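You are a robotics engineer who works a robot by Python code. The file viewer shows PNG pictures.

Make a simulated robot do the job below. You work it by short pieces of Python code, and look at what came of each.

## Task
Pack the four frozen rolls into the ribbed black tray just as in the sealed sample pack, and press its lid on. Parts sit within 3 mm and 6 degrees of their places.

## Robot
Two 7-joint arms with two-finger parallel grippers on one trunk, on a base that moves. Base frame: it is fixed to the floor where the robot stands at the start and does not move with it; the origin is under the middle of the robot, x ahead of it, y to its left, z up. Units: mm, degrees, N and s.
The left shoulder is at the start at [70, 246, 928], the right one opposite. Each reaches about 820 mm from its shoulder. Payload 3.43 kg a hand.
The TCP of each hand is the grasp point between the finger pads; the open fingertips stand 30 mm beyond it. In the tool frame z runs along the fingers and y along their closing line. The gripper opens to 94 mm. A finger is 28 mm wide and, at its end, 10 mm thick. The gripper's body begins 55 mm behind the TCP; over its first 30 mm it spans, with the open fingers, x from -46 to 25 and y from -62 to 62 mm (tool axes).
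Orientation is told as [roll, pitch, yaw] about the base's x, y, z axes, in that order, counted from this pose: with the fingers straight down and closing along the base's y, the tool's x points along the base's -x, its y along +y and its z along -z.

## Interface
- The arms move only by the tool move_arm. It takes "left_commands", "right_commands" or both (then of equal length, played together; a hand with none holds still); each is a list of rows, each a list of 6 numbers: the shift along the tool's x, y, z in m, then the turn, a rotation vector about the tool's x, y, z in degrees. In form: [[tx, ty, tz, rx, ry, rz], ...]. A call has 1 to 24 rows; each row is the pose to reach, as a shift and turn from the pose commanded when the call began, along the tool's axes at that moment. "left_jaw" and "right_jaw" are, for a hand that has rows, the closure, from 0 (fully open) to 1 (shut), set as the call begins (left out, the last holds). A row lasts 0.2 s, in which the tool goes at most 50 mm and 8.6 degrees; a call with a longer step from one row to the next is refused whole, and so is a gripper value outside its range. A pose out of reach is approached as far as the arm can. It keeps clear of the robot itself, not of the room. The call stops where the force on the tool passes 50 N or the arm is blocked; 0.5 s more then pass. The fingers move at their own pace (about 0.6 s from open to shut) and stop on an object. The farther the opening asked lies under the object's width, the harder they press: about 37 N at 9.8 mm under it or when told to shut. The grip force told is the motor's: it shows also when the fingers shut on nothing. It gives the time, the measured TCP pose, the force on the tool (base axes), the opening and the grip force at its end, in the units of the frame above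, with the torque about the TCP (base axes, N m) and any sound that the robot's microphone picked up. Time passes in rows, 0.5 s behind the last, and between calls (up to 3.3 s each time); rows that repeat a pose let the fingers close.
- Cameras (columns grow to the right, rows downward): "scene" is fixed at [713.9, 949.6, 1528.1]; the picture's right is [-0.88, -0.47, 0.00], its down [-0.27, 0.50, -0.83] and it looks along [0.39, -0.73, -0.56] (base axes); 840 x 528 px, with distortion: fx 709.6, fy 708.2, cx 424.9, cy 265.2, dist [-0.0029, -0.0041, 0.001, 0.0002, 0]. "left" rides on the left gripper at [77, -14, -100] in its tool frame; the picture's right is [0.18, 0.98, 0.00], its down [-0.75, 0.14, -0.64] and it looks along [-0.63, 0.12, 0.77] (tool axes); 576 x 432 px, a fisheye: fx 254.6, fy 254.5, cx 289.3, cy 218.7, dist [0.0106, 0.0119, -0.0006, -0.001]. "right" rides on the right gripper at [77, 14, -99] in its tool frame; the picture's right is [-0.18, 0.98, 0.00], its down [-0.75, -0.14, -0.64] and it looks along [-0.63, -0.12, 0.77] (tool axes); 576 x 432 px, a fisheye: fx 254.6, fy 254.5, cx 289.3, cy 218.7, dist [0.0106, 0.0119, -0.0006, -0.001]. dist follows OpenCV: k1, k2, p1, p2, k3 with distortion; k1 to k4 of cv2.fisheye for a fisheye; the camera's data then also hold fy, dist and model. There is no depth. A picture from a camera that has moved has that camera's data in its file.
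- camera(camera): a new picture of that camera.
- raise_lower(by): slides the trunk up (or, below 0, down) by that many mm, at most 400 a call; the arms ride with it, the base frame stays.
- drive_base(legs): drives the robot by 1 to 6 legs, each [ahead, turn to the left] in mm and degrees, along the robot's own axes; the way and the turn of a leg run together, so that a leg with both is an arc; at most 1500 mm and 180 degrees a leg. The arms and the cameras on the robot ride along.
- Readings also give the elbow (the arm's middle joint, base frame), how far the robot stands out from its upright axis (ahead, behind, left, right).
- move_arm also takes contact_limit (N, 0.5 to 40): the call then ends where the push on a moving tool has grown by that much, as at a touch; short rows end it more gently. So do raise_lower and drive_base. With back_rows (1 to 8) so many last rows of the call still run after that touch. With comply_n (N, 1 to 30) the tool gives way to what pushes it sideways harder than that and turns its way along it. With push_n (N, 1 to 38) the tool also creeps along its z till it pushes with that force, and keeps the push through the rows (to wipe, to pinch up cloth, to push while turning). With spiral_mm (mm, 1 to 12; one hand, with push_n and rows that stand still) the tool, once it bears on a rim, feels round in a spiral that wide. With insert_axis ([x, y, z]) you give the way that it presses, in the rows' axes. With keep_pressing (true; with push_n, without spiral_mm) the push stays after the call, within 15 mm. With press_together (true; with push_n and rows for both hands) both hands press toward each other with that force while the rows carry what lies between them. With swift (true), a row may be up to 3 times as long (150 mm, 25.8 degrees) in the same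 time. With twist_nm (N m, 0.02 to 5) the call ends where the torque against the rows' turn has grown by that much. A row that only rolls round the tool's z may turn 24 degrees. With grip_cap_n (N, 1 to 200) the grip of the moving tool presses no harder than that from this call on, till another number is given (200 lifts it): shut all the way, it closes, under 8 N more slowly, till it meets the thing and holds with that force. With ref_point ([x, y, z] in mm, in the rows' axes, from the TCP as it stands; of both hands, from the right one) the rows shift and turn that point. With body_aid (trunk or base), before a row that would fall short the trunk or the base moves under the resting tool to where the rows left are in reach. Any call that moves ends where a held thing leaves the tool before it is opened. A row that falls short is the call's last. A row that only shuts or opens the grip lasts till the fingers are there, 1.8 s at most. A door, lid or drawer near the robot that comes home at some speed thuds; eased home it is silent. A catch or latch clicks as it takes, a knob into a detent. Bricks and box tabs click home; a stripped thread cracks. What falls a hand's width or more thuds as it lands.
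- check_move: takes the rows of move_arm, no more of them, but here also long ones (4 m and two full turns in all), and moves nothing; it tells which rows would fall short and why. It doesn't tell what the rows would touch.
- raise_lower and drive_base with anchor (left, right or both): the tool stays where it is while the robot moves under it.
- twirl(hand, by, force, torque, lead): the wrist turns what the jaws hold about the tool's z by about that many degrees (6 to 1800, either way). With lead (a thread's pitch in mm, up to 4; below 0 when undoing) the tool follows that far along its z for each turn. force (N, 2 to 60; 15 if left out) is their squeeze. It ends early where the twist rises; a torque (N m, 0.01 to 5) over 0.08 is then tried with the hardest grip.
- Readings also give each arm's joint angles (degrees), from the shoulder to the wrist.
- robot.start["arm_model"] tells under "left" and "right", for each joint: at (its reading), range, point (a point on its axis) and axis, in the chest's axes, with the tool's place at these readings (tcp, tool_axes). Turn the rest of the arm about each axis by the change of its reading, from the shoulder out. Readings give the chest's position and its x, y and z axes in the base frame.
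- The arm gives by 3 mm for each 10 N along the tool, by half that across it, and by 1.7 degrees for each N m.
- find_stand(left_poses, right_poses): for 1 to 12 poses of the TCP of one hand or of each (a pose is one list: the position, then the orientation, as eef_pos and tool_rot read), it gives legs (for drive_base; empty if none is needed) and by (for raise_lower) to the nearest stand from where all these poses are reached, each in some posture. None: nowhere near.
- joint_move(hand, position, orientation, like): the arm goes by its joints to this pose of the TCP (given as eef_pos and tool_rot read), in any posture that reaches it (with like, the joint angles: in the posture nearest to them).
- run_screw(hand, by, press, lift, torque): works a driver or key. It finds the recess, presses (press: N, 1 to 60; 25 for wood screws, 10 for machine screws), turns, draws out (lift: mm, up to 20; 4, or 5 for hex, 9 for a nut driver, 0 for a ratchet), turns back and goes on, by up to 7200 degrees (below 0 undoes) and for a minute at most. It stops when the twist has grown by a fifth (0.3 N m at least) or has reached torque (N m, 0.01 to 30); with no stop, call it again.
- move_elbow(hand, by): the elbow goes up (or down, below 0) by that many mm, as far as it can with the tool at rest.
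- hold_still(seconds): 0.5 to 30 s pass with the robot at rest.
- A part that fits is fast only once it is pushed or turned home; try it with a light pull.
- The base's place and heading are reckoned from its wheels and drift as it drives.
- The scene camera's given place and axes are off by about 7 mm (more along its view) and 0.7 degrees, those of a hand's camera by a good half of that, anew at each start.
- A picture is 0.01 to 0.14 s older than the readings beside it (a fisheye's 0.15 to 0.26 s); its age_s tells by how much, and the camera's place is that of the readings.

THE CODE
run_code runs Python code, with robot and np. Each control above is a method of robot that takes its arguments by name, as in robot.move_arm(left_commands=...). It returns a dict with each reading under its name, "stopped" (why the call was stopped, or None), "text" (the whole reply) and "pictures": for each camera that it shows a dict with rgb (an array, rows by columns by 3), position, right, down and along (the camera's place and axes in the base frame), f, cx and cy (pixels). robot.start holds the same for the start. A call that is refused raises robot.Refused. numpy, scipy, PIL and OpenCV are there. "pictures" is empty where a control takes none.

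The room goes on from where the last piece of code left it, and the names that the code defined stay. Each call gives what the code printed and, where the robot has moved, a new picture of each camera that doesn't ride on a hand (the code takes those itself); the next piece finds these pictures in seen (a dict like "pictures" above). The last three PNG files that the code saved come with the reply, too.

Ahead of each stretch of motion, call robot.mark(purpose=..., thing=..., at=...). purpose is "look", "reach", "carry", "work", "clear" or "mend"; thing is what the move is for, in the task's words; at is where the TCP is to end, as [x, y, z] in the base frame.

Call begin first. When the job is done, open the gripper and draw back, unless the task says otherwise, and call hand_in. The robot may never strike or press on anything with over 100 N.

Request:
begin()

```text
The code runs in /workdir/runs/start0.
t: 0.0
left_eef_pos: [428.9, 174.9, 1029.8]
left_tool_rot: [0.0, 0.0, 0.0]
left_wrist_force: [-0.2, 0.3, 0.6]
left_wrist_torque: [-0.02, 0.02, -0.01]
left_finger_gap: 94.2
left_finger_force: 0.0
left_joint angles: [169.6, 24.1, 34.9, 94.8, 9.9, -110.0, 69.2]
left_elbow: [140.2, 349.0, 1192.7]
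right_eef_pos: [410.5, -105.9, 1071.8]
right_tool_rot: [0.2, 0.0, -0.2]
right_wrist_force: [0.1, -0.6, 0.2]
right_wrist_torque: [-0.03, 0.0, -0.02]
right_finger_gap: 94.0
right_finger_force: 0.0
right_joint angles: [146.3, 29.1, 74.3, 86.5, 87.6, 134.9, -172.5]
right_elbow: [223.9, -362.2, 1146.2]
trunk travel left (down, up): [-508.0, 332.0]
robot x, y, heading: [1.4, -0.3, -0.0]
stands out: [485.0, 272.0, 426.0, 437.0]
chest position: [-0.2, 0.3, 928.8]
chest axes: [[1.0, 0.0, -0.0001], [0.0, 1.0, 0.0], [0.0001, 0.0, 1.0]]
at 0 s; pictures: scene
```

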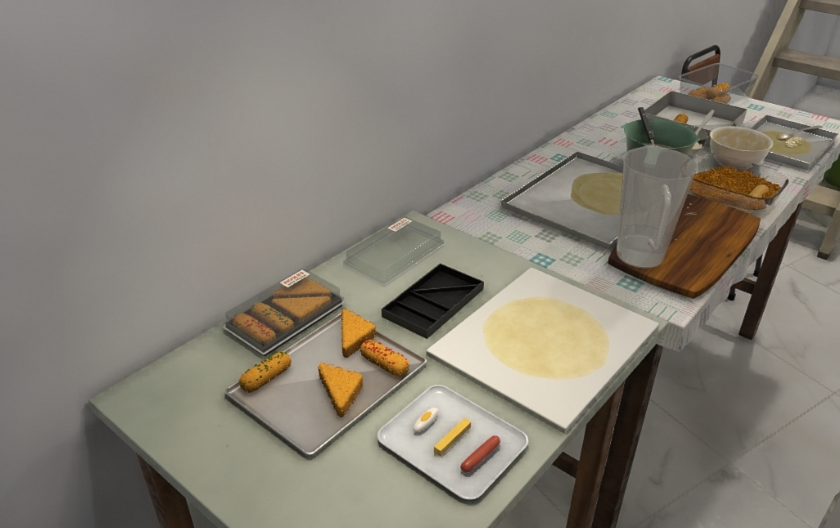

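```python
from PIL import Image
import cv2
print(robot.start.keys())
print(robot.start['arm_model'])
P={}
for c in ['scene','left','right']:
    r=robot.camera(camera=c)
    p=r['pictures'][c]; P[c]=p
    print(c,{k:v for k,v in p.items() if k!='rgb'})
im=Image.fromarray(P['scene']['rgb'])
im.crop((200,190,520,470)).resize((1280,1120),Image.LANCZOS).save('s.png')
Image.fromarray(P['left']['rgb']).resize((1152,864),Image.LANCZOS).save('l.png')
Image.fromarray(P['right']['rgb']).resize((1152,864),Image.LANCZOS).save('r.png')
```

```text
dict_keys(['stopped', 'text', 't', 'left_eef_pos', 'left_tool_rot', 'left_wrist_force', 'left_wrist_torque', 'left_finger_gap', 'left_finger_force', 'left_joint angles', 'left_elbow', 'right_eef_pos', 'right_tool_rot', 'right_wrist_force', 'right_wrist_torque', 'right_finger_gap', 'right_finger_force', 'right_joint angles', 'right_elbow', 'trunk travel left (down, up)', 'robot x, y, heading', 'stands out', 'chest position', 'chest axes', 'pictures', 'arm_model'])
{'left': {'at': [169.6, 24.13, 34.9, 94.83, 9.87, -109.99, 69.23], 'range': [[-66.0, 170.0], [-23.0, 147.0], [-147.0, 147.0], [2.0, 144.0], [-164.0, 164.0], [-164.0, 164.0], [-172.0, 172.0]], 'point': [[69.9, 177.1, 0.1], [69.9, 246.3, 0.1], [84.2, 281.8, 78.1], [142.7, 349.1, 262.4], [238.8, 300.5, 289.8], [428.0, 174.3, 291.2], [428.0, 174.3, 236.2]], 'axis': [[0.0, -1.0, 0.0], [-0.9836, 0.0, 0.1804], [-0.1647, -0.4087, -0.8977], [0.5023, 0.7485, -0.4329], [-0.832, 0.5548, -0.0061], [-0.8097, -0.3072, 0.5001], [-0.0001, -0.0001, 1.0]], 'slides': [False, False, False, False, False, False, False], 'tcp': [428.0, 174.4, 101.2], 'tool_axes': [[-1.0, 0.0, -0.0001], [0.0, 1.0, 0.0001], [0.0001, 0.0001, -1.0]]}, 'right': {'at': [146.33, 29.12, 74.31, 86.5, 87.58, 134.92, -172.46], 'range':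 [[-66.0, 170.0], [-23.0, 147.0], [-147.0, 147.0], [2.0, 144.0], [-164.0, 164.0], [-164.0, 164.0], [-172.0, 172.0]], 'point': [[69.9, -177.1, 0.1], [69.9, -246.3, 0.1], [112.0, -288.6, 63.2], [224.5, -362.3, 217.7], [292.9, -291.5, 269.2], [409.7, -107.3, 333.8], [409.8, -107.1, 278.8]], 'axis': [[0.0, -1.0, 0.0], [0.8323, 0.0, -0.5543], [0.4842, -0.4866, 0.7271], [-0.7284, 0.2363, 0.6432], [0.5134, 0.8098, 0.284], [-0.1091, 0.861, -0.4967], [0.0023, 0.0043, -1.0]], 'slides': [False, False, False, False, False, False, False], 'tcp': [410.1, -106.5, 143.8], 'tool_axes': [[-1.0, 0.004, -0.0023], [0.004, 1.0, 0.0043], [0.0023, 0.0043, -1.0]]}}
scene {'position': array([ 713.9,  949.6, 1528.1]), 'right': array([-0.8802, -0.4745,  0.    ]), 'down': array([-0.2672,  0.4956, -0.8265]), 'along': array([ 0.3922, -0.7275, -0.563 ]), 'f': 709.6, 'cx': 424.9, 'cy': 265.2, 'fy': 708.2, 'dist': array([-0.0029, -0.0041,  0.001 ,  0.0002,  0.    ]), 'model': 'radial', 'age_s': 0.029}
left {'position': array([ 350.5,  160.4, 1126.8]), 'right': array([-0.1846,  0.9828,  0.0019]), 'down': array([0.7533, 0.1402, 0.6426]), 'along': array([ 0.6313,  0.1201, -0.7662]), 'f': 254.6, 'cx': 289.3, 'cy': 218.7, 'fy': 254.5, 'dist': array([ 0.0106,  0.0119, -0.0006, -0.001 ]), 'model': 'fisheye', 'age_s': 0.179}
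right {'position': array([ 333.3,  -91.4, 1171. ]), 'right': array([0.189 , 0.9819, 0.0038]), 'down': array([ 0.7529, -0.1474,  0.6414]), 'along': array([ 0.6305, -0.1184, -0.7671]), 'f': 254.6, 'cx': 289.3, 'cy': 218.7, 'fy': 254.5, 'dist': array([ 0.0106,  0.0119, -0.0006, -0.001 ]), 'model': 'fisheye', 'age_s': 0.197}
at 0 s; pictures: s.png, l.png, r.png
```

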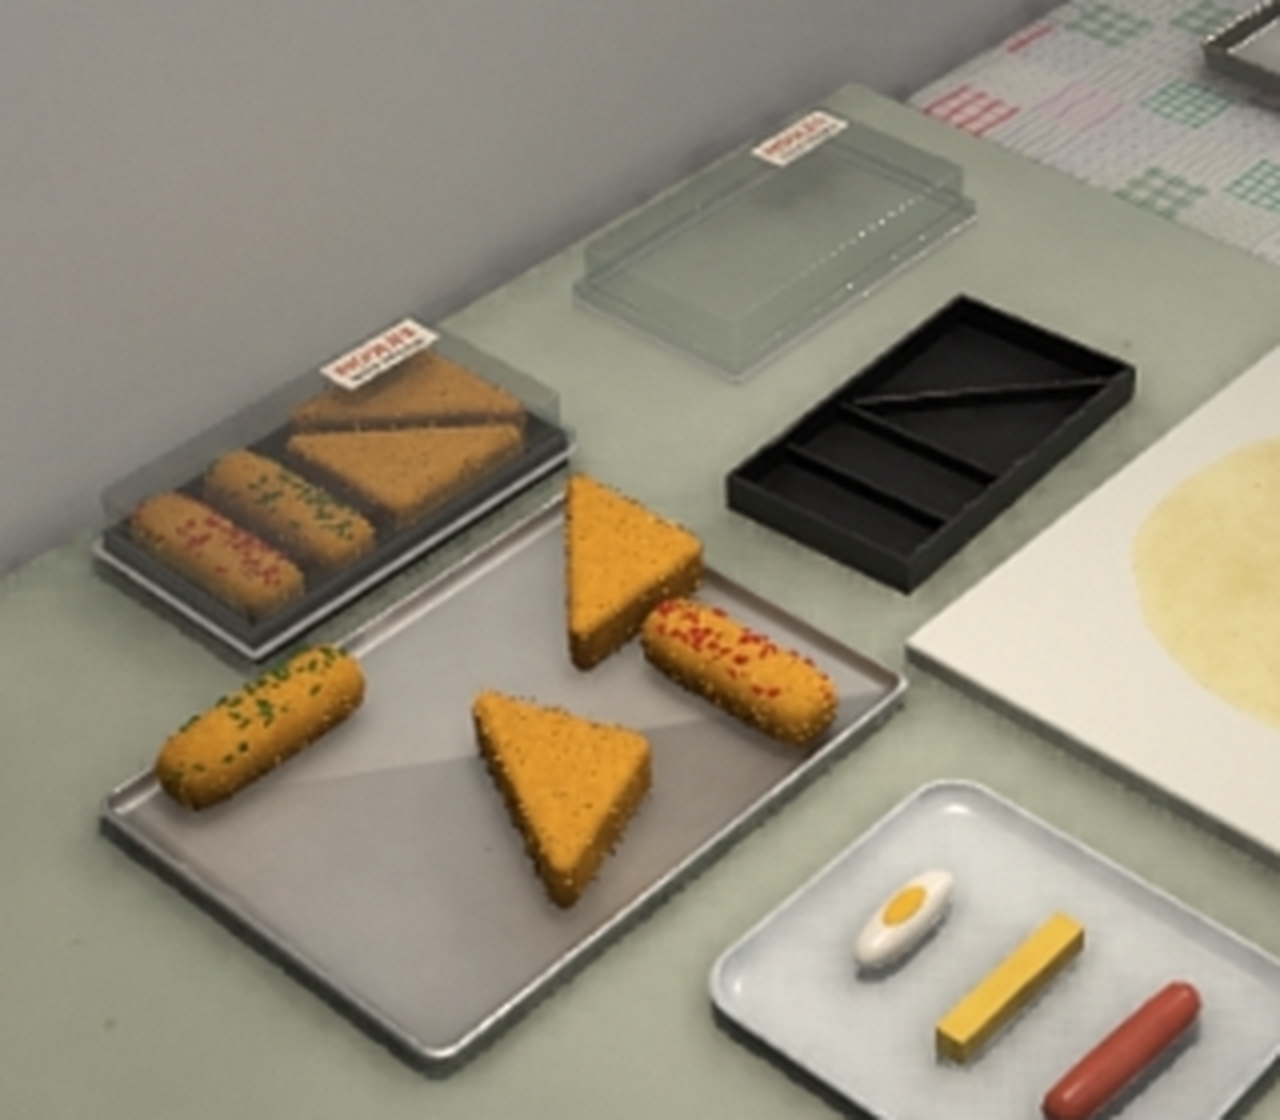

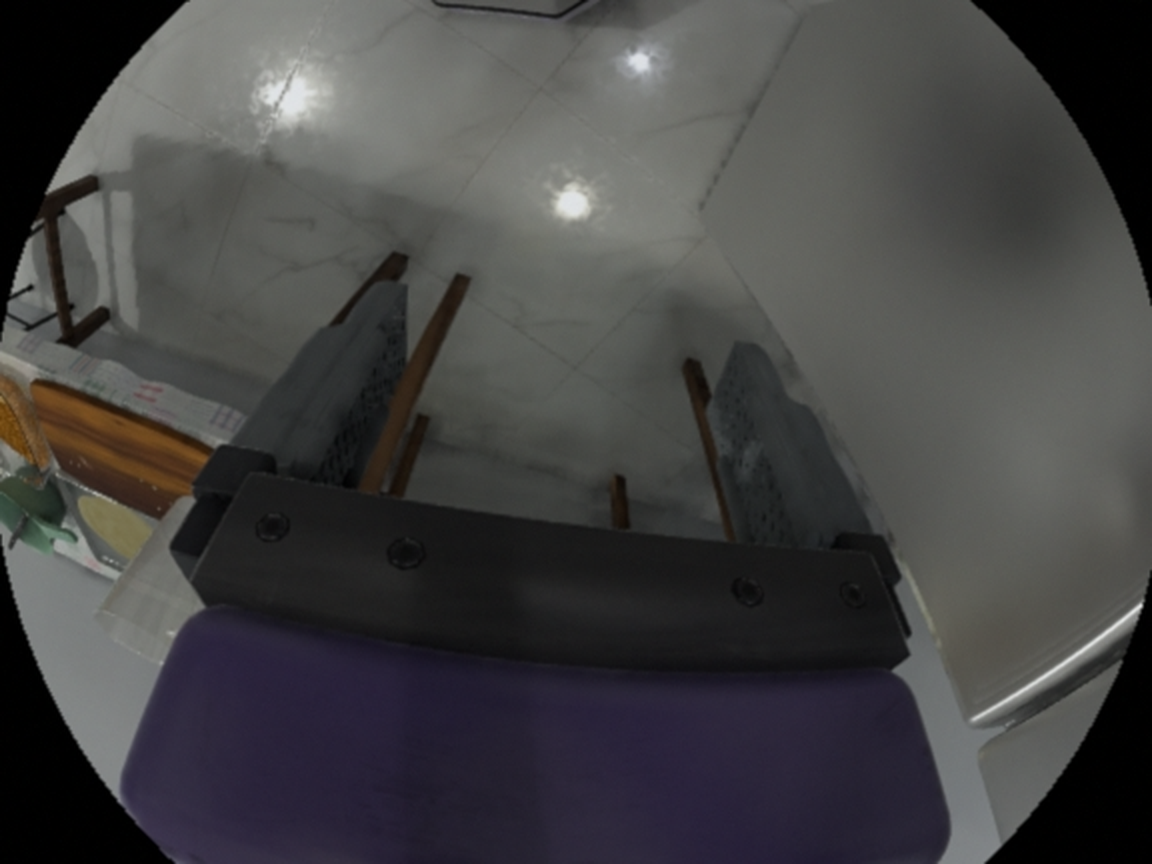

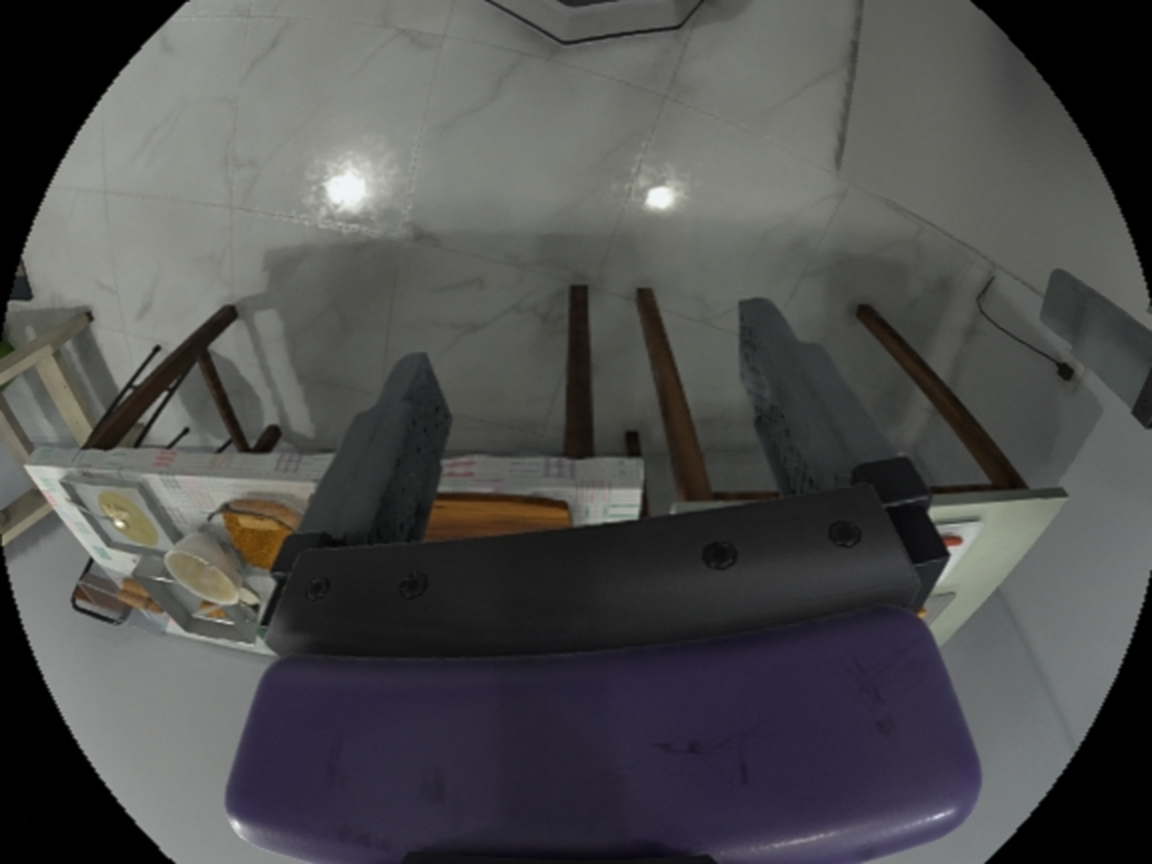

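```python
from scipy.spatial.transform import Rotation as Rot
from scipy.optimize import least_squares
np.set_printoptions(precision=2,suppress=True,linewidth=160)
def KK(p): return np.array([[p['f'],0,p['cx']],[0,p['fy'],p['cy']],[0,0,1.]])
def CR(p):
    M=np.array([p['right'],p['down'],p['along']],float).T
    U,_,Vt=np.linalg.svd(M); return U@Vt
def rays(p,uv):
    uv=np.array(uv,float).reshape(-1,1,2)
    if p['model']=='fisheye':
        x=(uv[:,0,0]-p['cx'])/p['f']; y=(uv[:,0,1]-p['cy'])/p['fy']
        td=np.hypot(x,y); k=p['dist']; t=td.copy()
        for _ in range(20):
            t2=t*t
            t=t-(t*(1+k[0]*t2+k[1]*t2**2+k[2]*t2**3+k[3]*t2**4)-td)/(1+3*k[0]*t2+5*k[1]*t2**2+7*k[2]*t2**3+9*k[3]*t2**4)
        s=np.sin(t)/np.maximum(td,1e-9)
        d=np.c_[x*s,y*s,np.cos(t)]
    else:
        n=cv2.undistortPoints(uv,KK(p),np.array(p['dist'],float)).reshape(-1,2)
        d=np.c_[n,np.ones(len(n))]
    d=d@CR(p).T
    return d/np.linalg.norm(d,axis=1,keepdims=True)
def proj(p,X):
    X=np.array(X,float).reshape(-1,3)
    c=(X-p['position'])@CR(p)
    if p['model']=='fisheye':
        r=np.hypot(c[:,0],c[:,1]); t=np.arctan2(r,c[:,2]); k=p['dist']; t2=t*t
        td=t*(1+k[0]*t2+k[1]*t2**2+k[2]*t2**3+k[3]*t2**4); s=td/np.maximum(r,1e-9)
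        return np.c_[p['f']*c[:,0]*s+p['cx'],p['fy']*c[:,1]*s+p['cy']]
    return cv2.projectPoints(c.reshape(-1,1,3),np.zeros(3),np.zeros(3),KK(p),np.array(p['dist'],float))[0].reshape(-1,2)
def onz(p,uv,z):
    d=rays(p,uv); o=np.array(p['position'],float)
    return o+d*((z-o[2])/d[:,2])[:,None]
def tri(obs):
    A=np.zeros((3,3));b=np.zeros(3)
    for p,uv in obs:
        d=rays(p,uv)[0];M=np.eye(3)-np.outer(d,d);A+=M;b+=M@p['position']
    X=np.linalg.solve(A,b)
    return X,[np.round(proj(p,X)[0]-uv,1) for p,uv in obs]
def snap(c,n=6):
    ps=[robot.camera(camera=c)['pictures'][c] for _ in range(n)]
    p=dict(ps[-1]); p['rgb']=np.mean([q['rgb'].astype(np.float32) for q in ps],0)
    return p
from PIL import ImageDraw
def zoom(p,box,s,name,gamma=1.0,grid=10,pts=None,lines=None):
    a=np.clip(p['rgb'].astype(np.float32),0,255)
    a=255*(a/255)**gamma
    x0,y0,x1,y1=box
    a=cv2.resize(a[y0:y1,x0:x1],None,fx=s,fy=s,interpolation=cv2.INTER_CUBIC)
    im=Image.fromarray(np.clip(a,0,255).astype(np.uint8)); d=ImageDraw.Draw(im)
    T=lambda u,v:((u-x0+.5)*s-.5,(v-y0+.5)*s-.5)
    if grid:
        for u in range((x0//grid+1)*grid,x1,grid):
            X,_=T(u,0); d.line([X,0,X,8],fill=(255,255,0)); d.text((X-8,10),str(u),fill=(255,255,0))
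            for v in range((y0//grid+1)*grid,y1,grid):
                X,Y=T(u,v); d.ellipse([X-1,Y-1,X+1,Y+1],fill=(0,255,255))
        for v in range((y0//grid+1)*grid,y1,grid):
            _,Y=T(0,v); d.line([0,Y,8,Y],fill=(255,255,0)); d.text((10,Y-5),str(v),fill=(255,255,0))
    if pts is not None:
        for u,v in pts:
            X,Y=T(u,v); d.ellipse([X-2,Y-2,X+2,Y+2],fill=(255,0,255))
    if lines is not None:
        for L in lines:
            L=np.array(L,float); Q=np.concatenate([np.linspace(L[i],L[i+1],12) for i in range(len(L)-1)])
            d.line([T(u,v) for u,v in proj(p,Q)],fill=(0,255,0),width=1)
    im.save(name); return im
S0=snap('scene',10); R0=snap('right',4); L0=snap('left',4)
print(robot.camera(camera='scene')['text'])
zoom(S0,(520,240,760,460),5,'s.png')
zoom(R0,(270,120,560,330),4,'r.png',gamma=0.7)
```

```text
taken
at 0 s; pictures: s.png, r.png
```

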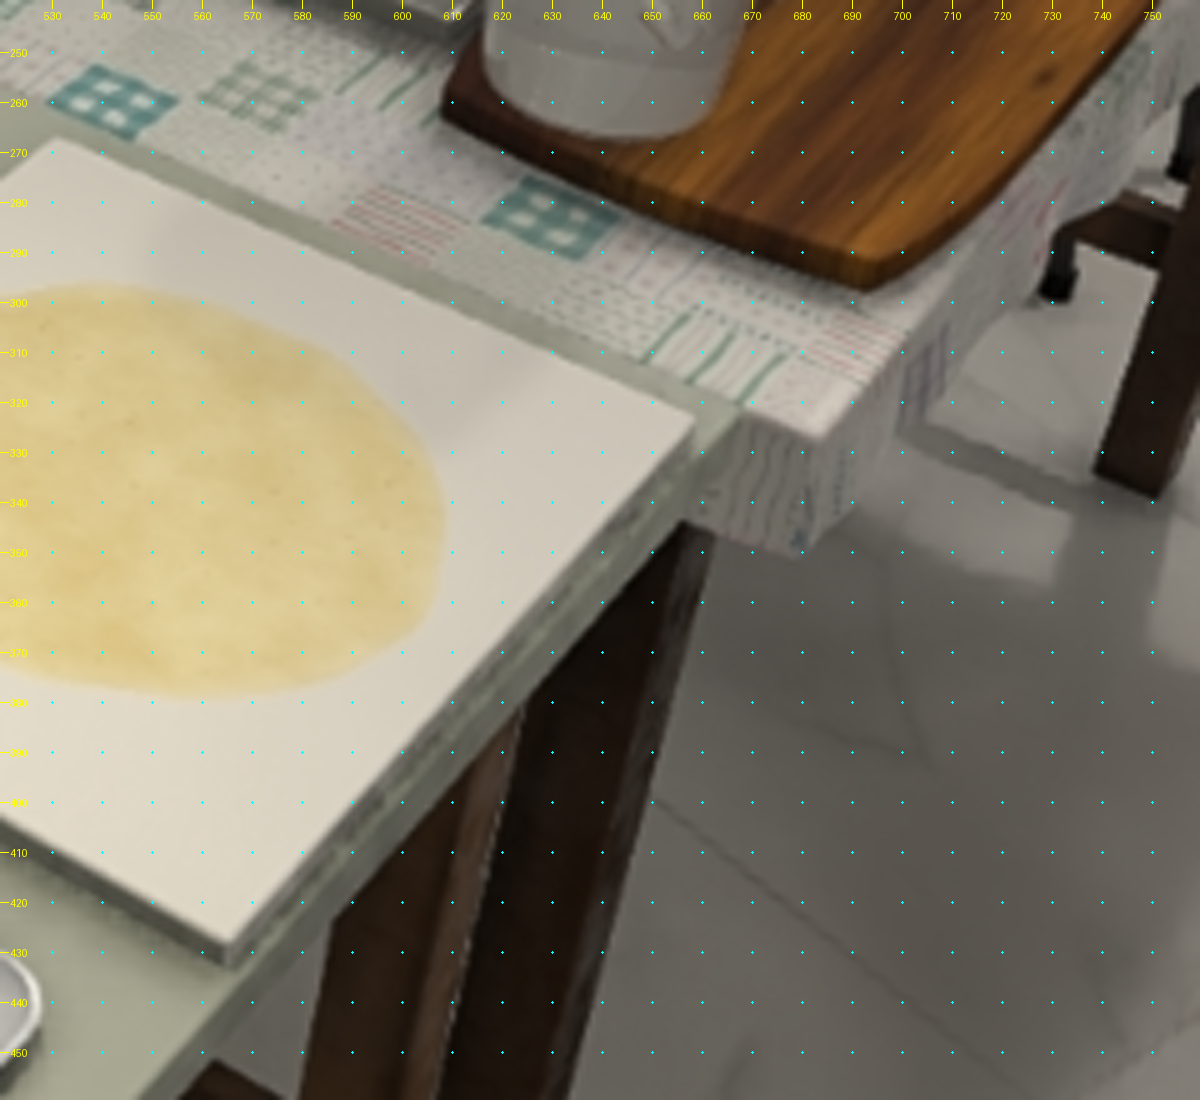

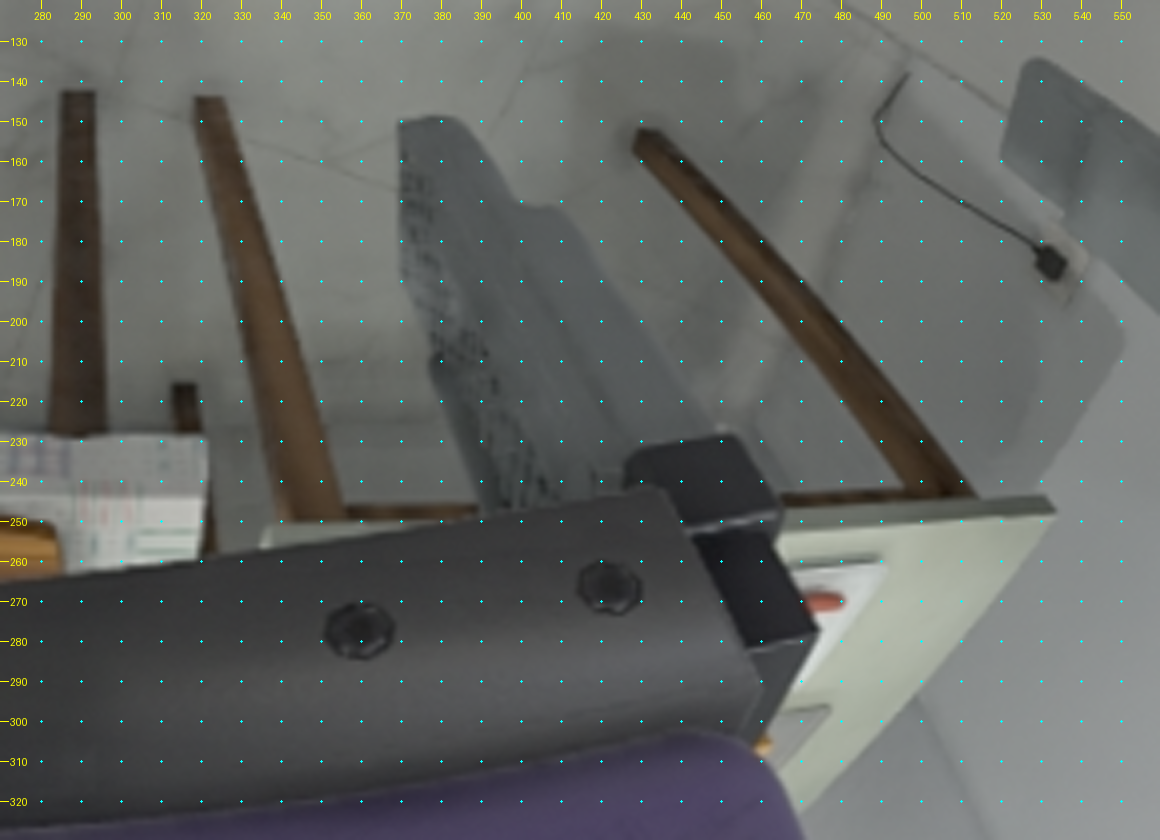

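```python
print(tri([(S0,(683.5,327)),(R0,(321,243.8))]))
print(tri([(S0,(668,320)),(R0,(336,256))]))
print(tri([(S0,(463,470)),(R0,(480,270))]))
print(tri([(S0,(308,456)),(R0,(477,297))]))
for z in (760,780,800):
    print(z,onz(R0,[(533.5,247.5),(470,252.5),(336,256)],z), onz(S0,[(668,320),(570,430),(88,402),(413,210)],z))
def ortho(p,x0,x1,y0,y1,z,s,name=None,gamma=1,grid=20,lines=None):
    # picture: up = +x, left=+y
    H=int((x1-x0)*s);W=int((y1-y0)*s)
    yy,xx=np.meshgrid(y1-(np.arange(W)+.5)/s,x1-(np.arange(H)+.5)/s)
    uv=proj(p,np.c_[xx.ravel(),yy.ravel(),np.full(xx.size,z)]).reshape(H,W,2).astype(np.float32)
    a=cv2.remap(p['rgb'].astype(np.float32),uv[...,0],uv[...,1],cv2.INTER_CUBIC)
    b=255*(np.clip(a,0,255)/255)**gamma
    im=Image.fromarray(b.astype(np.uint8)); d=ImageDraw.Draw(im)
    T=lambda x,y:((y1-y)*s-.5,(x1-x)*s-.5)
    if grid:
        for x in range((int(x0)//grid+1)*grid,int(x1),grid):
            d.text((2,T(x,0)[1]-5),str(x),fill=(255,255,0))
            for y in range((int(y0)//grid+1)*grid,int(y1),grid):
                X,Y=T(x,y); d.ellipse([X-1,Y-1,X+1,Y+1],fill=(0,255,255))
        for y in range((int(y0)//grid+1)*grid,int(y1),grid): d.text((T(0,y)[0]-8,2),str(y),fill=(255,255,0))
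    if lines is not None:
        for L in lines:
            L=np.array(L,float)
            if L.shape[1]==3:
                o=np.array(p['position']); L=o+(L-o)*((z-o[2])/(L[:,2]-o[2]))[:,None]
            d.line([T(q[0],q[1]) for q in L],fill=(0,255,0))
    if name: im.save(name)
    return a
```

```text
(array([771.67, -98.01, 750.44]), [array([0.4, 0.9]), array([-0.2,  0.7])])
(array([795.59, -67.41, 776.39]), [array([0.7, 1.8]), array([-0.4,  1.3])])
(array([960.7 , 388.27, 790.61]), [array([-0.2, -0.5]), array([ 0.1, -0.2])])
(array([1154.29,  461.51,  786.11]), [array([-0.2, -0.7]), array([ 0.1, -0.2])])
760 [[968.29 670.04 760.  ]
 [900.52 342.34 760.  ]
 [810.1  -65.05 760.  ]] [[ 799.63  -94.1   760.  ]
 [ 866.58  228.24  760.  ]
 [1520.64  517.71  760.  ]
 [1372.94 -218.44  760.  ]]
780 [[937.39 632.99 780.  ]
 [872.92 321.24 780.  ]
 [786.89 -66.33 780.  ]] [[ 797.4   -66.92  780.  ]
 [ 862.61  247.02  780.  ]
 [1499.64  528.95  780.  ]
 [1355.78 -188.02  780.  ]]
800 [[906.49 595.93 800.  ]
 [845.32 300.13 800.  ]
 [763.69 -67.61 800.  ]] [[ 795.16  -39.75  800.  ]
 [ 858.63  265.81  800.  ]
 [1478.63  540.2   800.  ]
 [1338.62 -157.61  800.  ]]
at 0 s; pictures: none, as the robot has not moved
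```

```python
_=ortho(S0,760,1460,-300,560,800,1.4,'o.png',gamma=0.8,grid=50)
zoom(S0,(215,260,355,365),9,'a.png',gamma=0.8)
zoom(S0,(335,205,495,345),8,'b.png',gamma=0.6)
```

```text
at 0 s; pictures: o.png, a.png, b.png
```

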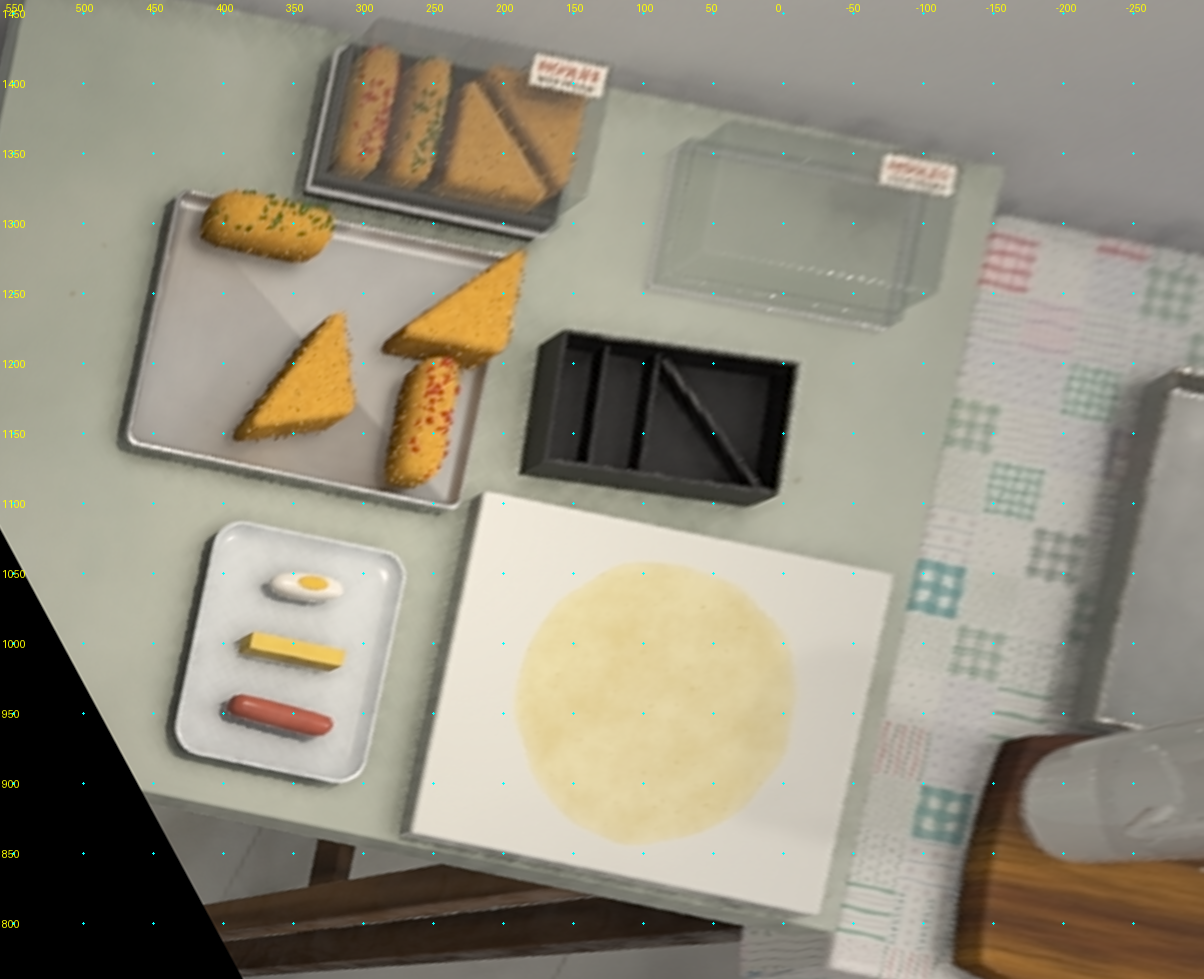

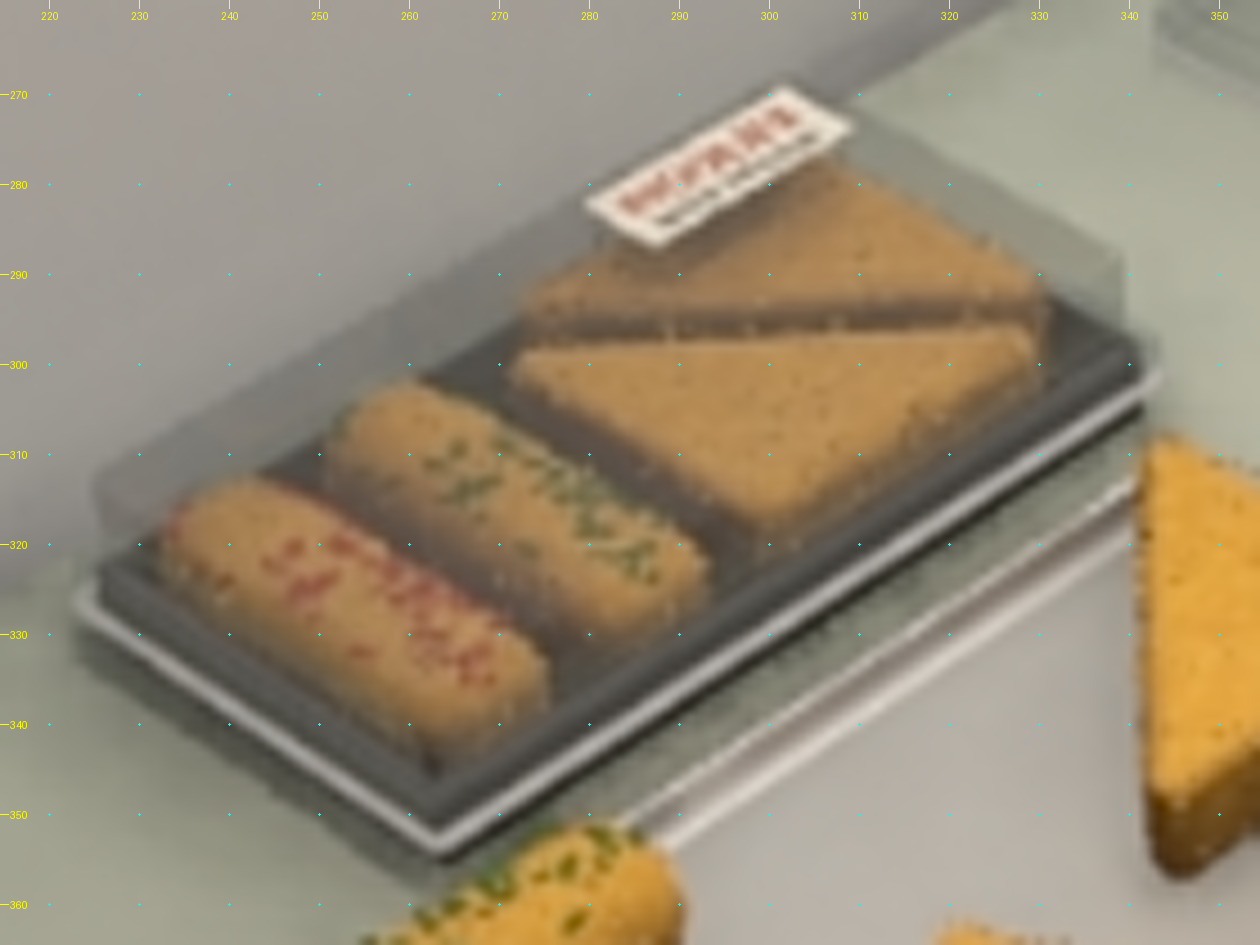

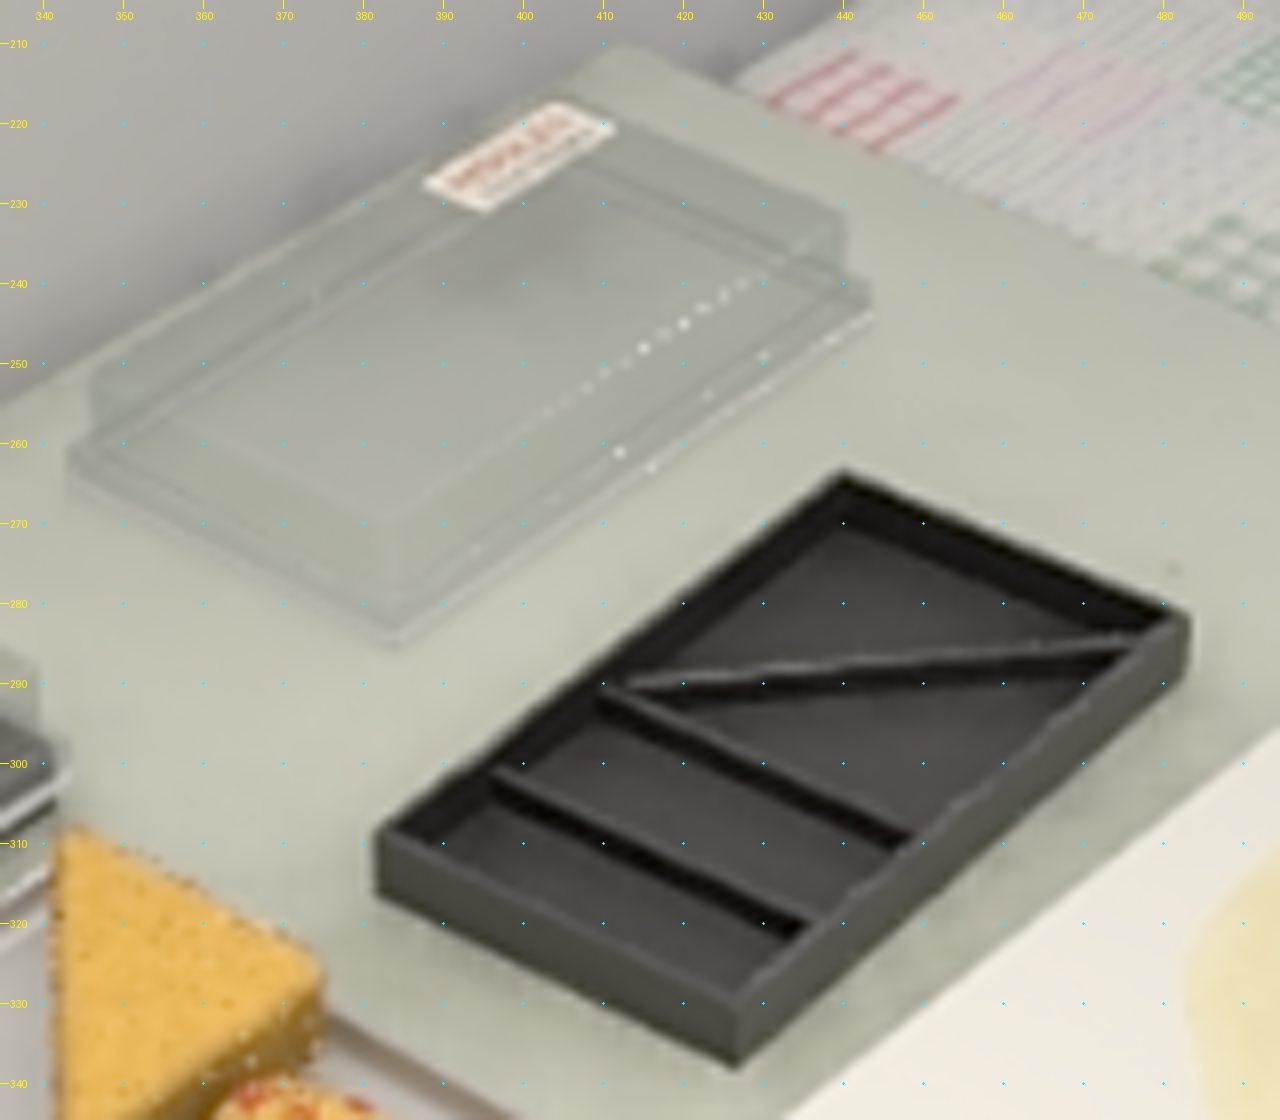

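```python
ZT=777
def Rz(a): 
    a=np.radians(a); return np.array([[np.cos(a),-np.sin(a),0],[np.sin(a),np.cos(a),0],[0,0,1]])
def boxpt(cx,cy,a,w,l,z,sx,sy): return np.array([cx,cy,0])+Rz(a)@np.array([sx*w/2,sy*l/2,z])
def f(q):
    cx,cy,a,w,l,h=q
    O=[((1,1),h,(381,308.5)),((-1,1),h,(426.5,329.5)),((-1,-1),h,(483.8,281.8)),((1,-1),h,(440,263)),((1,1),0,(381.3,316.3)),((-1,1),0,(426.5,338.6)),((-1,-1),0,(483,289.3))]
    return np.concatenate([proj(S0,boxpt(cx,cy,a,w,l,ZT+z,*s))[0]-uv for s,z,uv in O])
r=least_squares(f,[1170,60,-8,95,170,18]);print('tray',r.x,r.fun)
def f(q):
    cx,cy,a,w,l,h,w2,l2=q
    O=[((1,1),(345.7,252.3)),((-1,1),(383.3,269.5)),((-1,-1),(440.3,231.3))]
    O2=[((1,1),(342.7,264.3)),((-1,1),(384,286)),((-1,-1),(443.8,244.3))]
    return np.concatenate([proj(S0,boxpt(cx,cy,a,w,l,ZT+h,*s))[0]-uv for s,uv in O]+[proj(S0,boxpt(cx,cy,a,w2,l2,ZT,*s))[0]-uv for s,uv in O2])
r=least_squares(f,[1300,-30,-10,90,170,30,100,180]);print('lid',r.x,r.fun)
zoom(S0,(225,295,425,425),6,'a.png',gamma=0.8)
_=ortho(S0,1080,1340,150,450,ZT+28,4,'o.png',gamma=0.8,grid=20)
```

```text
tray [1168.69   74.02   -8.63   95.83  169.28   17.72] [-0.01 -0.33 -0.01  0.46 -0.15 -0.39 -0.04  0.25  0.05  0.11 -0.03 -0.24  0.19  0.15]
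lid [1306.32  -25.65  -10.44   92.6   167.37   29.38  104.7   176.93] [-0.02 -0.36 -0.28  0.14 -0.05  0.24 -0.14  0.67  0.31 -0.63  0.19 -0.02]
at 0 s; pictures: a.png, o.png
```

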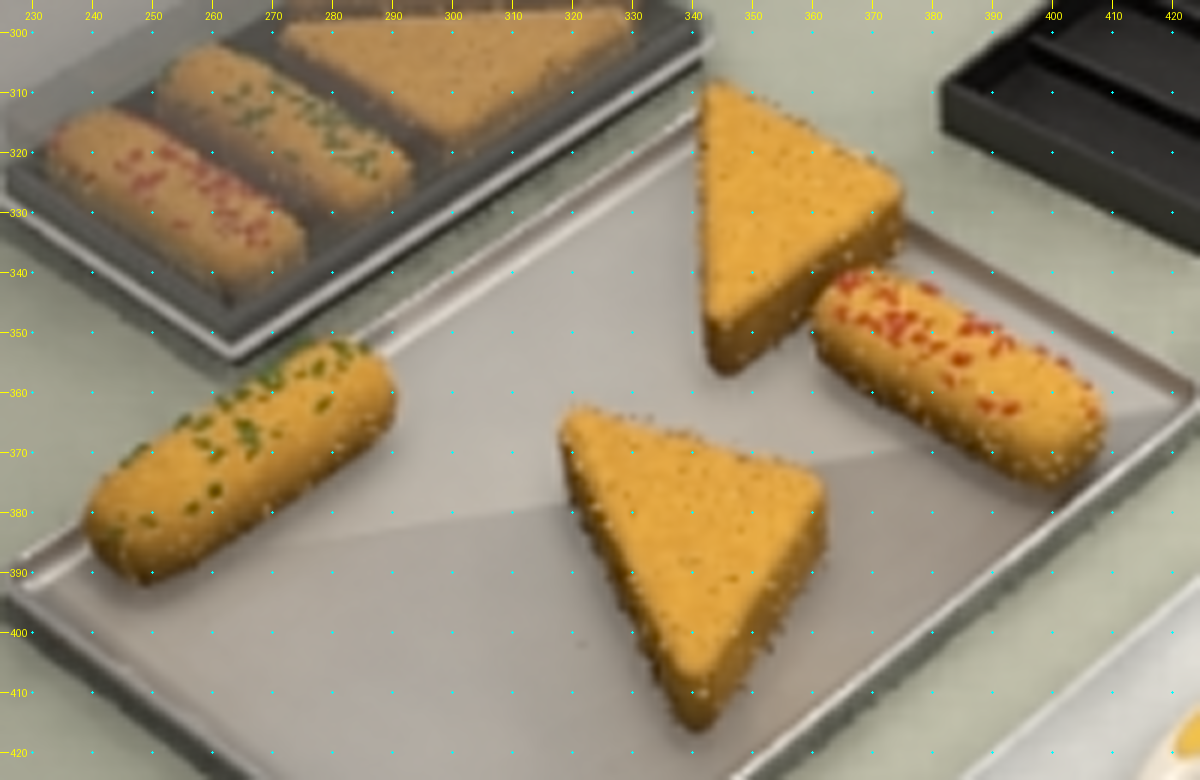

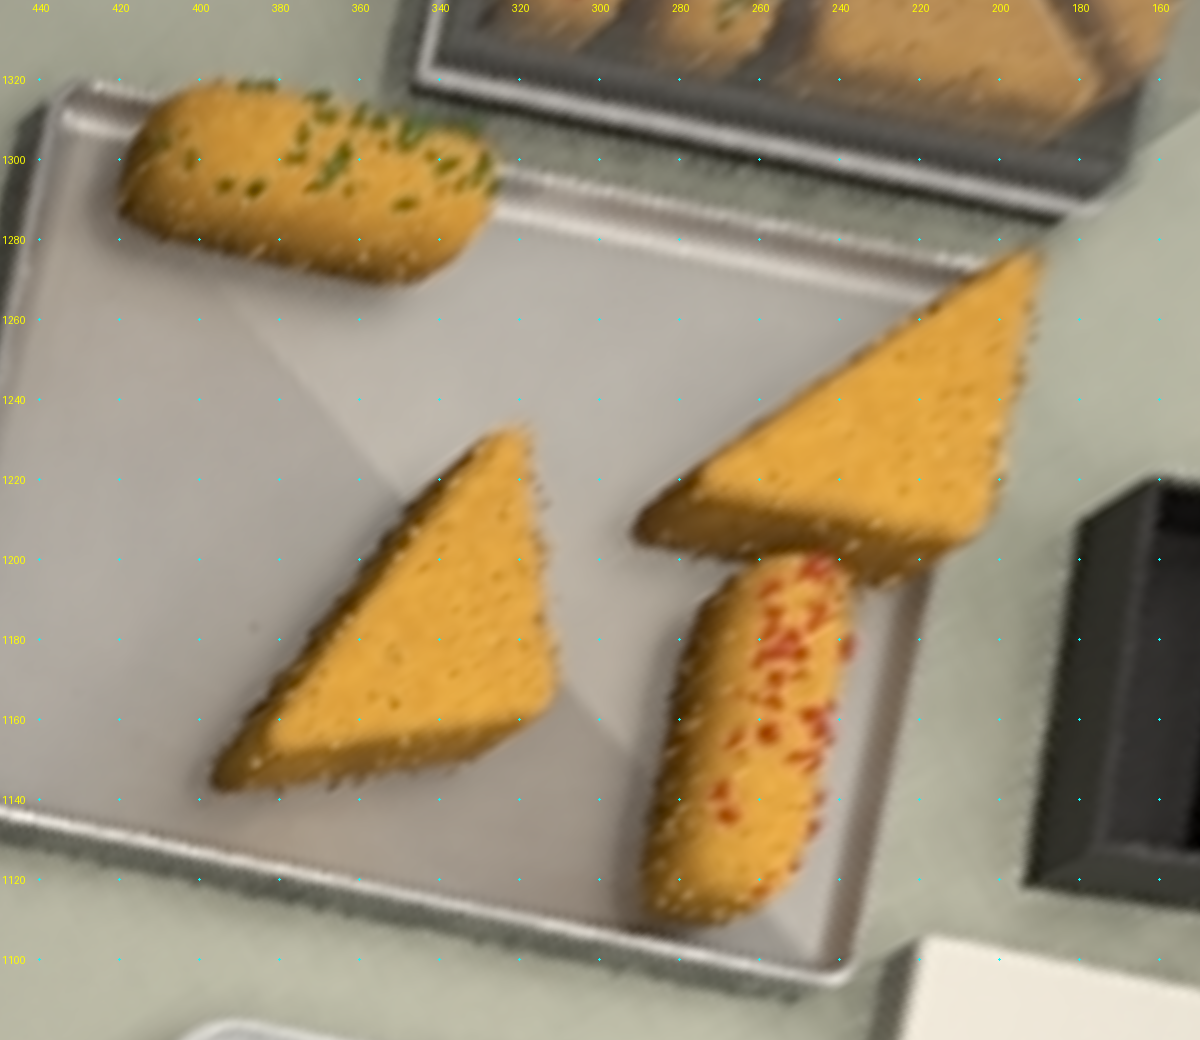

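```python
TA=-11.7
def uvf(X): return (np.atleast_2d(X)@Rz(TA))
print('legs',uvf(onz(R0,[(285,142),(293,142),(318,143.5),(325.5,143.5),(429,152),(434,152),(315,215)],0)))
print('legs L',uvf(onz(L0,[(227.5,137),(235,138.5),(342,180),(349,179.5)],0)))
for z in (0,50,100,200): print('base',z,onz(R0,[(243,0),(282,21),(338,13),(351,0)],z).tolist(), onz(L0,[(217,1),(278,8),(296,0)],z).tolist())
print(uvf([[1168.7,74,0],[1306,-26,0],[1290,375,0],[1152,266,0],[1180,337,0],[1235,222,0],[796,-70,0]]))
zz=ZT+50
LP=[[1228,217,zz,0,0,-54],[1178,331,zz,0,0,-36],[1180,20,zz,0,0,36],[1150,60,zz,0,0,-143],[1290,375,zz,0,0,-10],[1175,105,zz,0,0,-99],[1152,266,zz,0,0,-99]]
RP=[[1306,-26,zz-8,0,0,80],[1169,74,zz+30,0,0,81]]
for kw in (dict(left_poses=LP),dict(right_poses=RP),dict(left_poses=LP,right_poses=RP),dict(left_poses=LP+[[1306,-26,zz-8,0,0,-100]])):
    try: print(robot.find_stand(**kw)['text'])
    except Exception as e: print(e)
zoom(R0,(200,0,400,60),5,'a.png',gamma=0.7)
```

```text
legs [[ 833.71  -31.69    0.  ]
 [ 833.23    7.54    0.  ]
 [ 838.18  131.19    0.  ]
 [ 836.75  168.59    0.  ]
 [ 839.92  753.65    0.  ]
 [ 836.38  786.25    0.  ]
 [1293.56  148.69    0.  ]]
legs L [[826.83 125.56   0.  ]
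 [822.12 162.23   0.  ]
 [835.59 743.82   0.  ]
 [817.75 776.81   0.  ]]
base 0 [[114.15652427797374, -237.48547915895088, 0.0], [244.64746367939782, -100.5010471949114, 0.0], [244.44137592284517, 135.44330263154217, 0.0], [190.95467101286272, 199.33275060136046, 0.0]] [[219.6750624205058, -154.7534691690166, 0.0], [224.11894098587237, 93.67741866308256, 0.0], [177.51236275874533, 156.76090208496262, 0.0]]
base 50 [[123.51363254962305, -231.2478412785516, 50.0], [248.43279827891115, -100.11244569213977, 50.0], [248.23551017037528, 125.75742292908521, 50.0], [197.03260991069098, 186.9188842221392, 50.0]] [[225.480215845226, -140.76902343024236, 50.0], [229.72690420091175, 96.638129585026, 50.0], [185.1884204993051, 156.92238140316627, 50.0]]
base 100 [[132.87074082127236, -225.01020339815233, 100.0], [252.21813287842448, -99.72384418936815, 100.0], [252.0296444179054, 116.07154322662825, 100.0], [203.1105488085192, 174.50501784291802, 100.0]] [[231.28536926994622, -126.78457769146806, 100.0], [235.33486741595112, 99.59884050696945, 100.0], [192.86447823986484, 157.08386072136992, 100.0]]
base 200 [[151.58495736457093, -212.5349276373538, 200.0], [259.7888020774511, -98.94664118382491, 200.0], [259.61791291296555, 96.6997838217143, 200.0], [215.26642660417565, 149.67728508447564, 200.0]] [[242.89567611938656, -98.81568621391958, 200.0], [246.55079384602993, 105.52026235085634, 200.0], [208.21659372098435, 157.4068193577772, 200.0]]
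[[1129.41  309.46    0.  ]
 [1284.14  239.38    0.  ]
 [1187.15  628.8     0.  ]
 [1074.12  494.08    0.  ]
 [1087.14  569.29    0.  ]
 [1164.32  467.83    0.  ]
 [ 793.66   92.87    0.  ]]
legs: [[0.0, 14.0], [618.5, 0.0], [0.0, -44.0]]
by: 100.0
legs: [[0.0, 14.0], [618.5, 0.0], [0.0, 16.0]]
by: 0.0
legs: None
by: None
legs: [[0.0, 14.0], [618.5, 0.0], [0.0, -74.0]]
by: 0.0
at 0 s; pictures: scene, a.png
```

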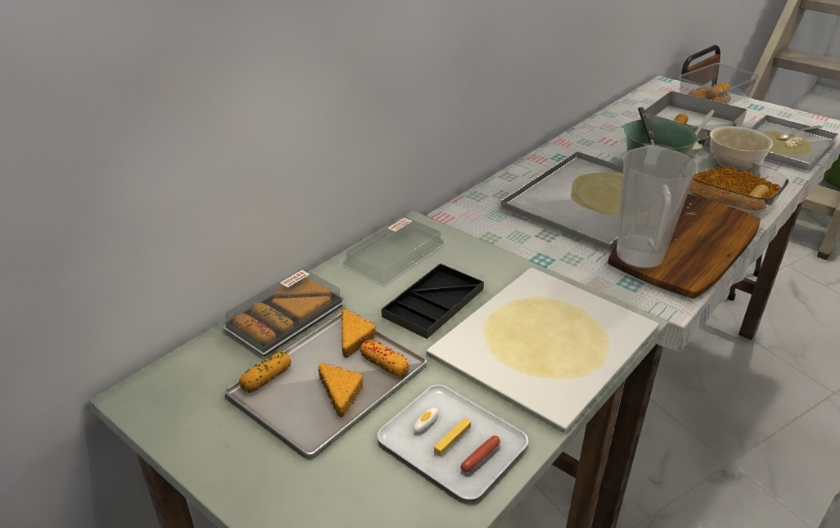

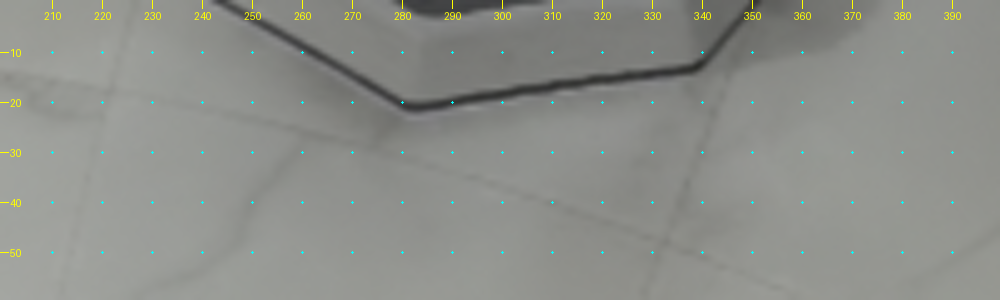

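```python
S0=snap('scene',40)
def local(p,c,a,z,xr,yr,s):
    xs=np.arange(xr[1],xr[0],-1/s); ys=np.arange(yr[1],yr[0],-1/s)
    yy,xx=np.meshgrid(ys,xs)
    X=np.c_[xx.ravel(),yy.ravel(),np.zeros(xx.size)]@Rz(a).T+[c[0],c[1],z]
    uv=proj(p,X).reshape(len(xs),len(ys),2).astype(np.float32)
    return cv2.remap(p['rgb'].astype(np.float32),uv[...,0],uv[...,1],cv2.INTER_CUBIC),xs,ys
def showlocal(p,c,a,z,xr,yr,s,name=None,lo=None,hi=None,gamma=1,grid=10,lines=None):
    A,xs,ys=local(p,c,a,z,xr,yr,s)
    if lo is None: lo,hi=np.percentile(A,[0.5,99.5])
    im=Image.fromarray((255*np.clip((A-lo)/(hi-lo),0,1)**gamma).astype(np.uint8)); d=ImageDraw.Draw(im)
    T=lambda x,y:((yr[1]-y)*s,(xr[1]-x)*s)
    if grid:
        gx=range(int(np.ceil(xr[0]/grid))*grid,int(xr[1]),grid); gy=range(int(np.ceil(yr[0]/grid))*grid,int(yr[1]),grid)
        for x in gx:
            d.text((2,T(x,0)[1]-5),str(x),fill=(255,255,0))
            for y in gy:
                X,Y=T(x,y); d.ellipse([X-1,Y-1,X+1,Y+1],fill=(0,255,255))
        for y in gy: d.text((T(0,y)[0]-6,2),str(y),fill=(255,255,0))
    if lines is not None:
        for L in lines:
            L=np.array(L,float); o=np.array(p['position']); L=o+(L-o)*((z-o[2])/(L[:,2]-o[2]))[:,None]
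            L=(L-[c[0],c[1],z])@Rz(a)
            d.line([T(q[0],q[1]) for q in L],fill=(0,255,0))
    if name: im.save(name)
    return im
showlocal(S0,(1306.3,-25.6),-10.4,ZT+29.4,(-100,70),(-110,150),4.5,'a.png',lo=100,hi=170)
showlocal(S0,(1375,230),-11.5,ZT+41,(-110,70),(-110,150),4.5,'b.png',lo=40,hi=180)
A,xs,ys=local(S0,(1306.3,-25.6),-10.4,ZT+29.4,(-60,60),(-20,70),1)
print(np.c_[xs,A.mean((1,2))][5:25].T); print(np.c_[xs,A.mean((1,2))][95:115].T)
print((onz(S0,[(415,248),(420,245),(410,251)],ZT+29.4)-[1306.3,-25.6,0])@Rz(-10.4))
```

```text
[[ 55.    54.    53.    52.    51.    50.    49.    48.    47.    46.    45.    44.    43.    42.    41.    40.    39.    38.    37.    36.  ]
 [102.76 105.79 111.3  118.04 123.29 124.84 122.29 117.55 112.87 109.95 108.98 109.32 110.18 111.04 111.75 112.34 112.87 113.38 113.94 114.54]]
[[-35.   -36.   -37.   -38.   -39.   -40.   -41.   -42.   -43.   -44.   -45.   -46.   -47.   -48.   -49.   -50.   -51.   -52.   -53.   -54.  ]
 [130.25 130.41 130.58 130.7  130.73 130.64 130.54 130.83 132.37 135.59 138.74 139.04 136.   131.67 128.65 127.5  127.34 127.35 127.18 126.81]]
[[-45.55  -7.37 806.4 ]
 [-46.28 -21.34 806.4 ]
 [-44.83   6.42 806.4 ]]
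at 0 s; pictures: a.png, b.png
```

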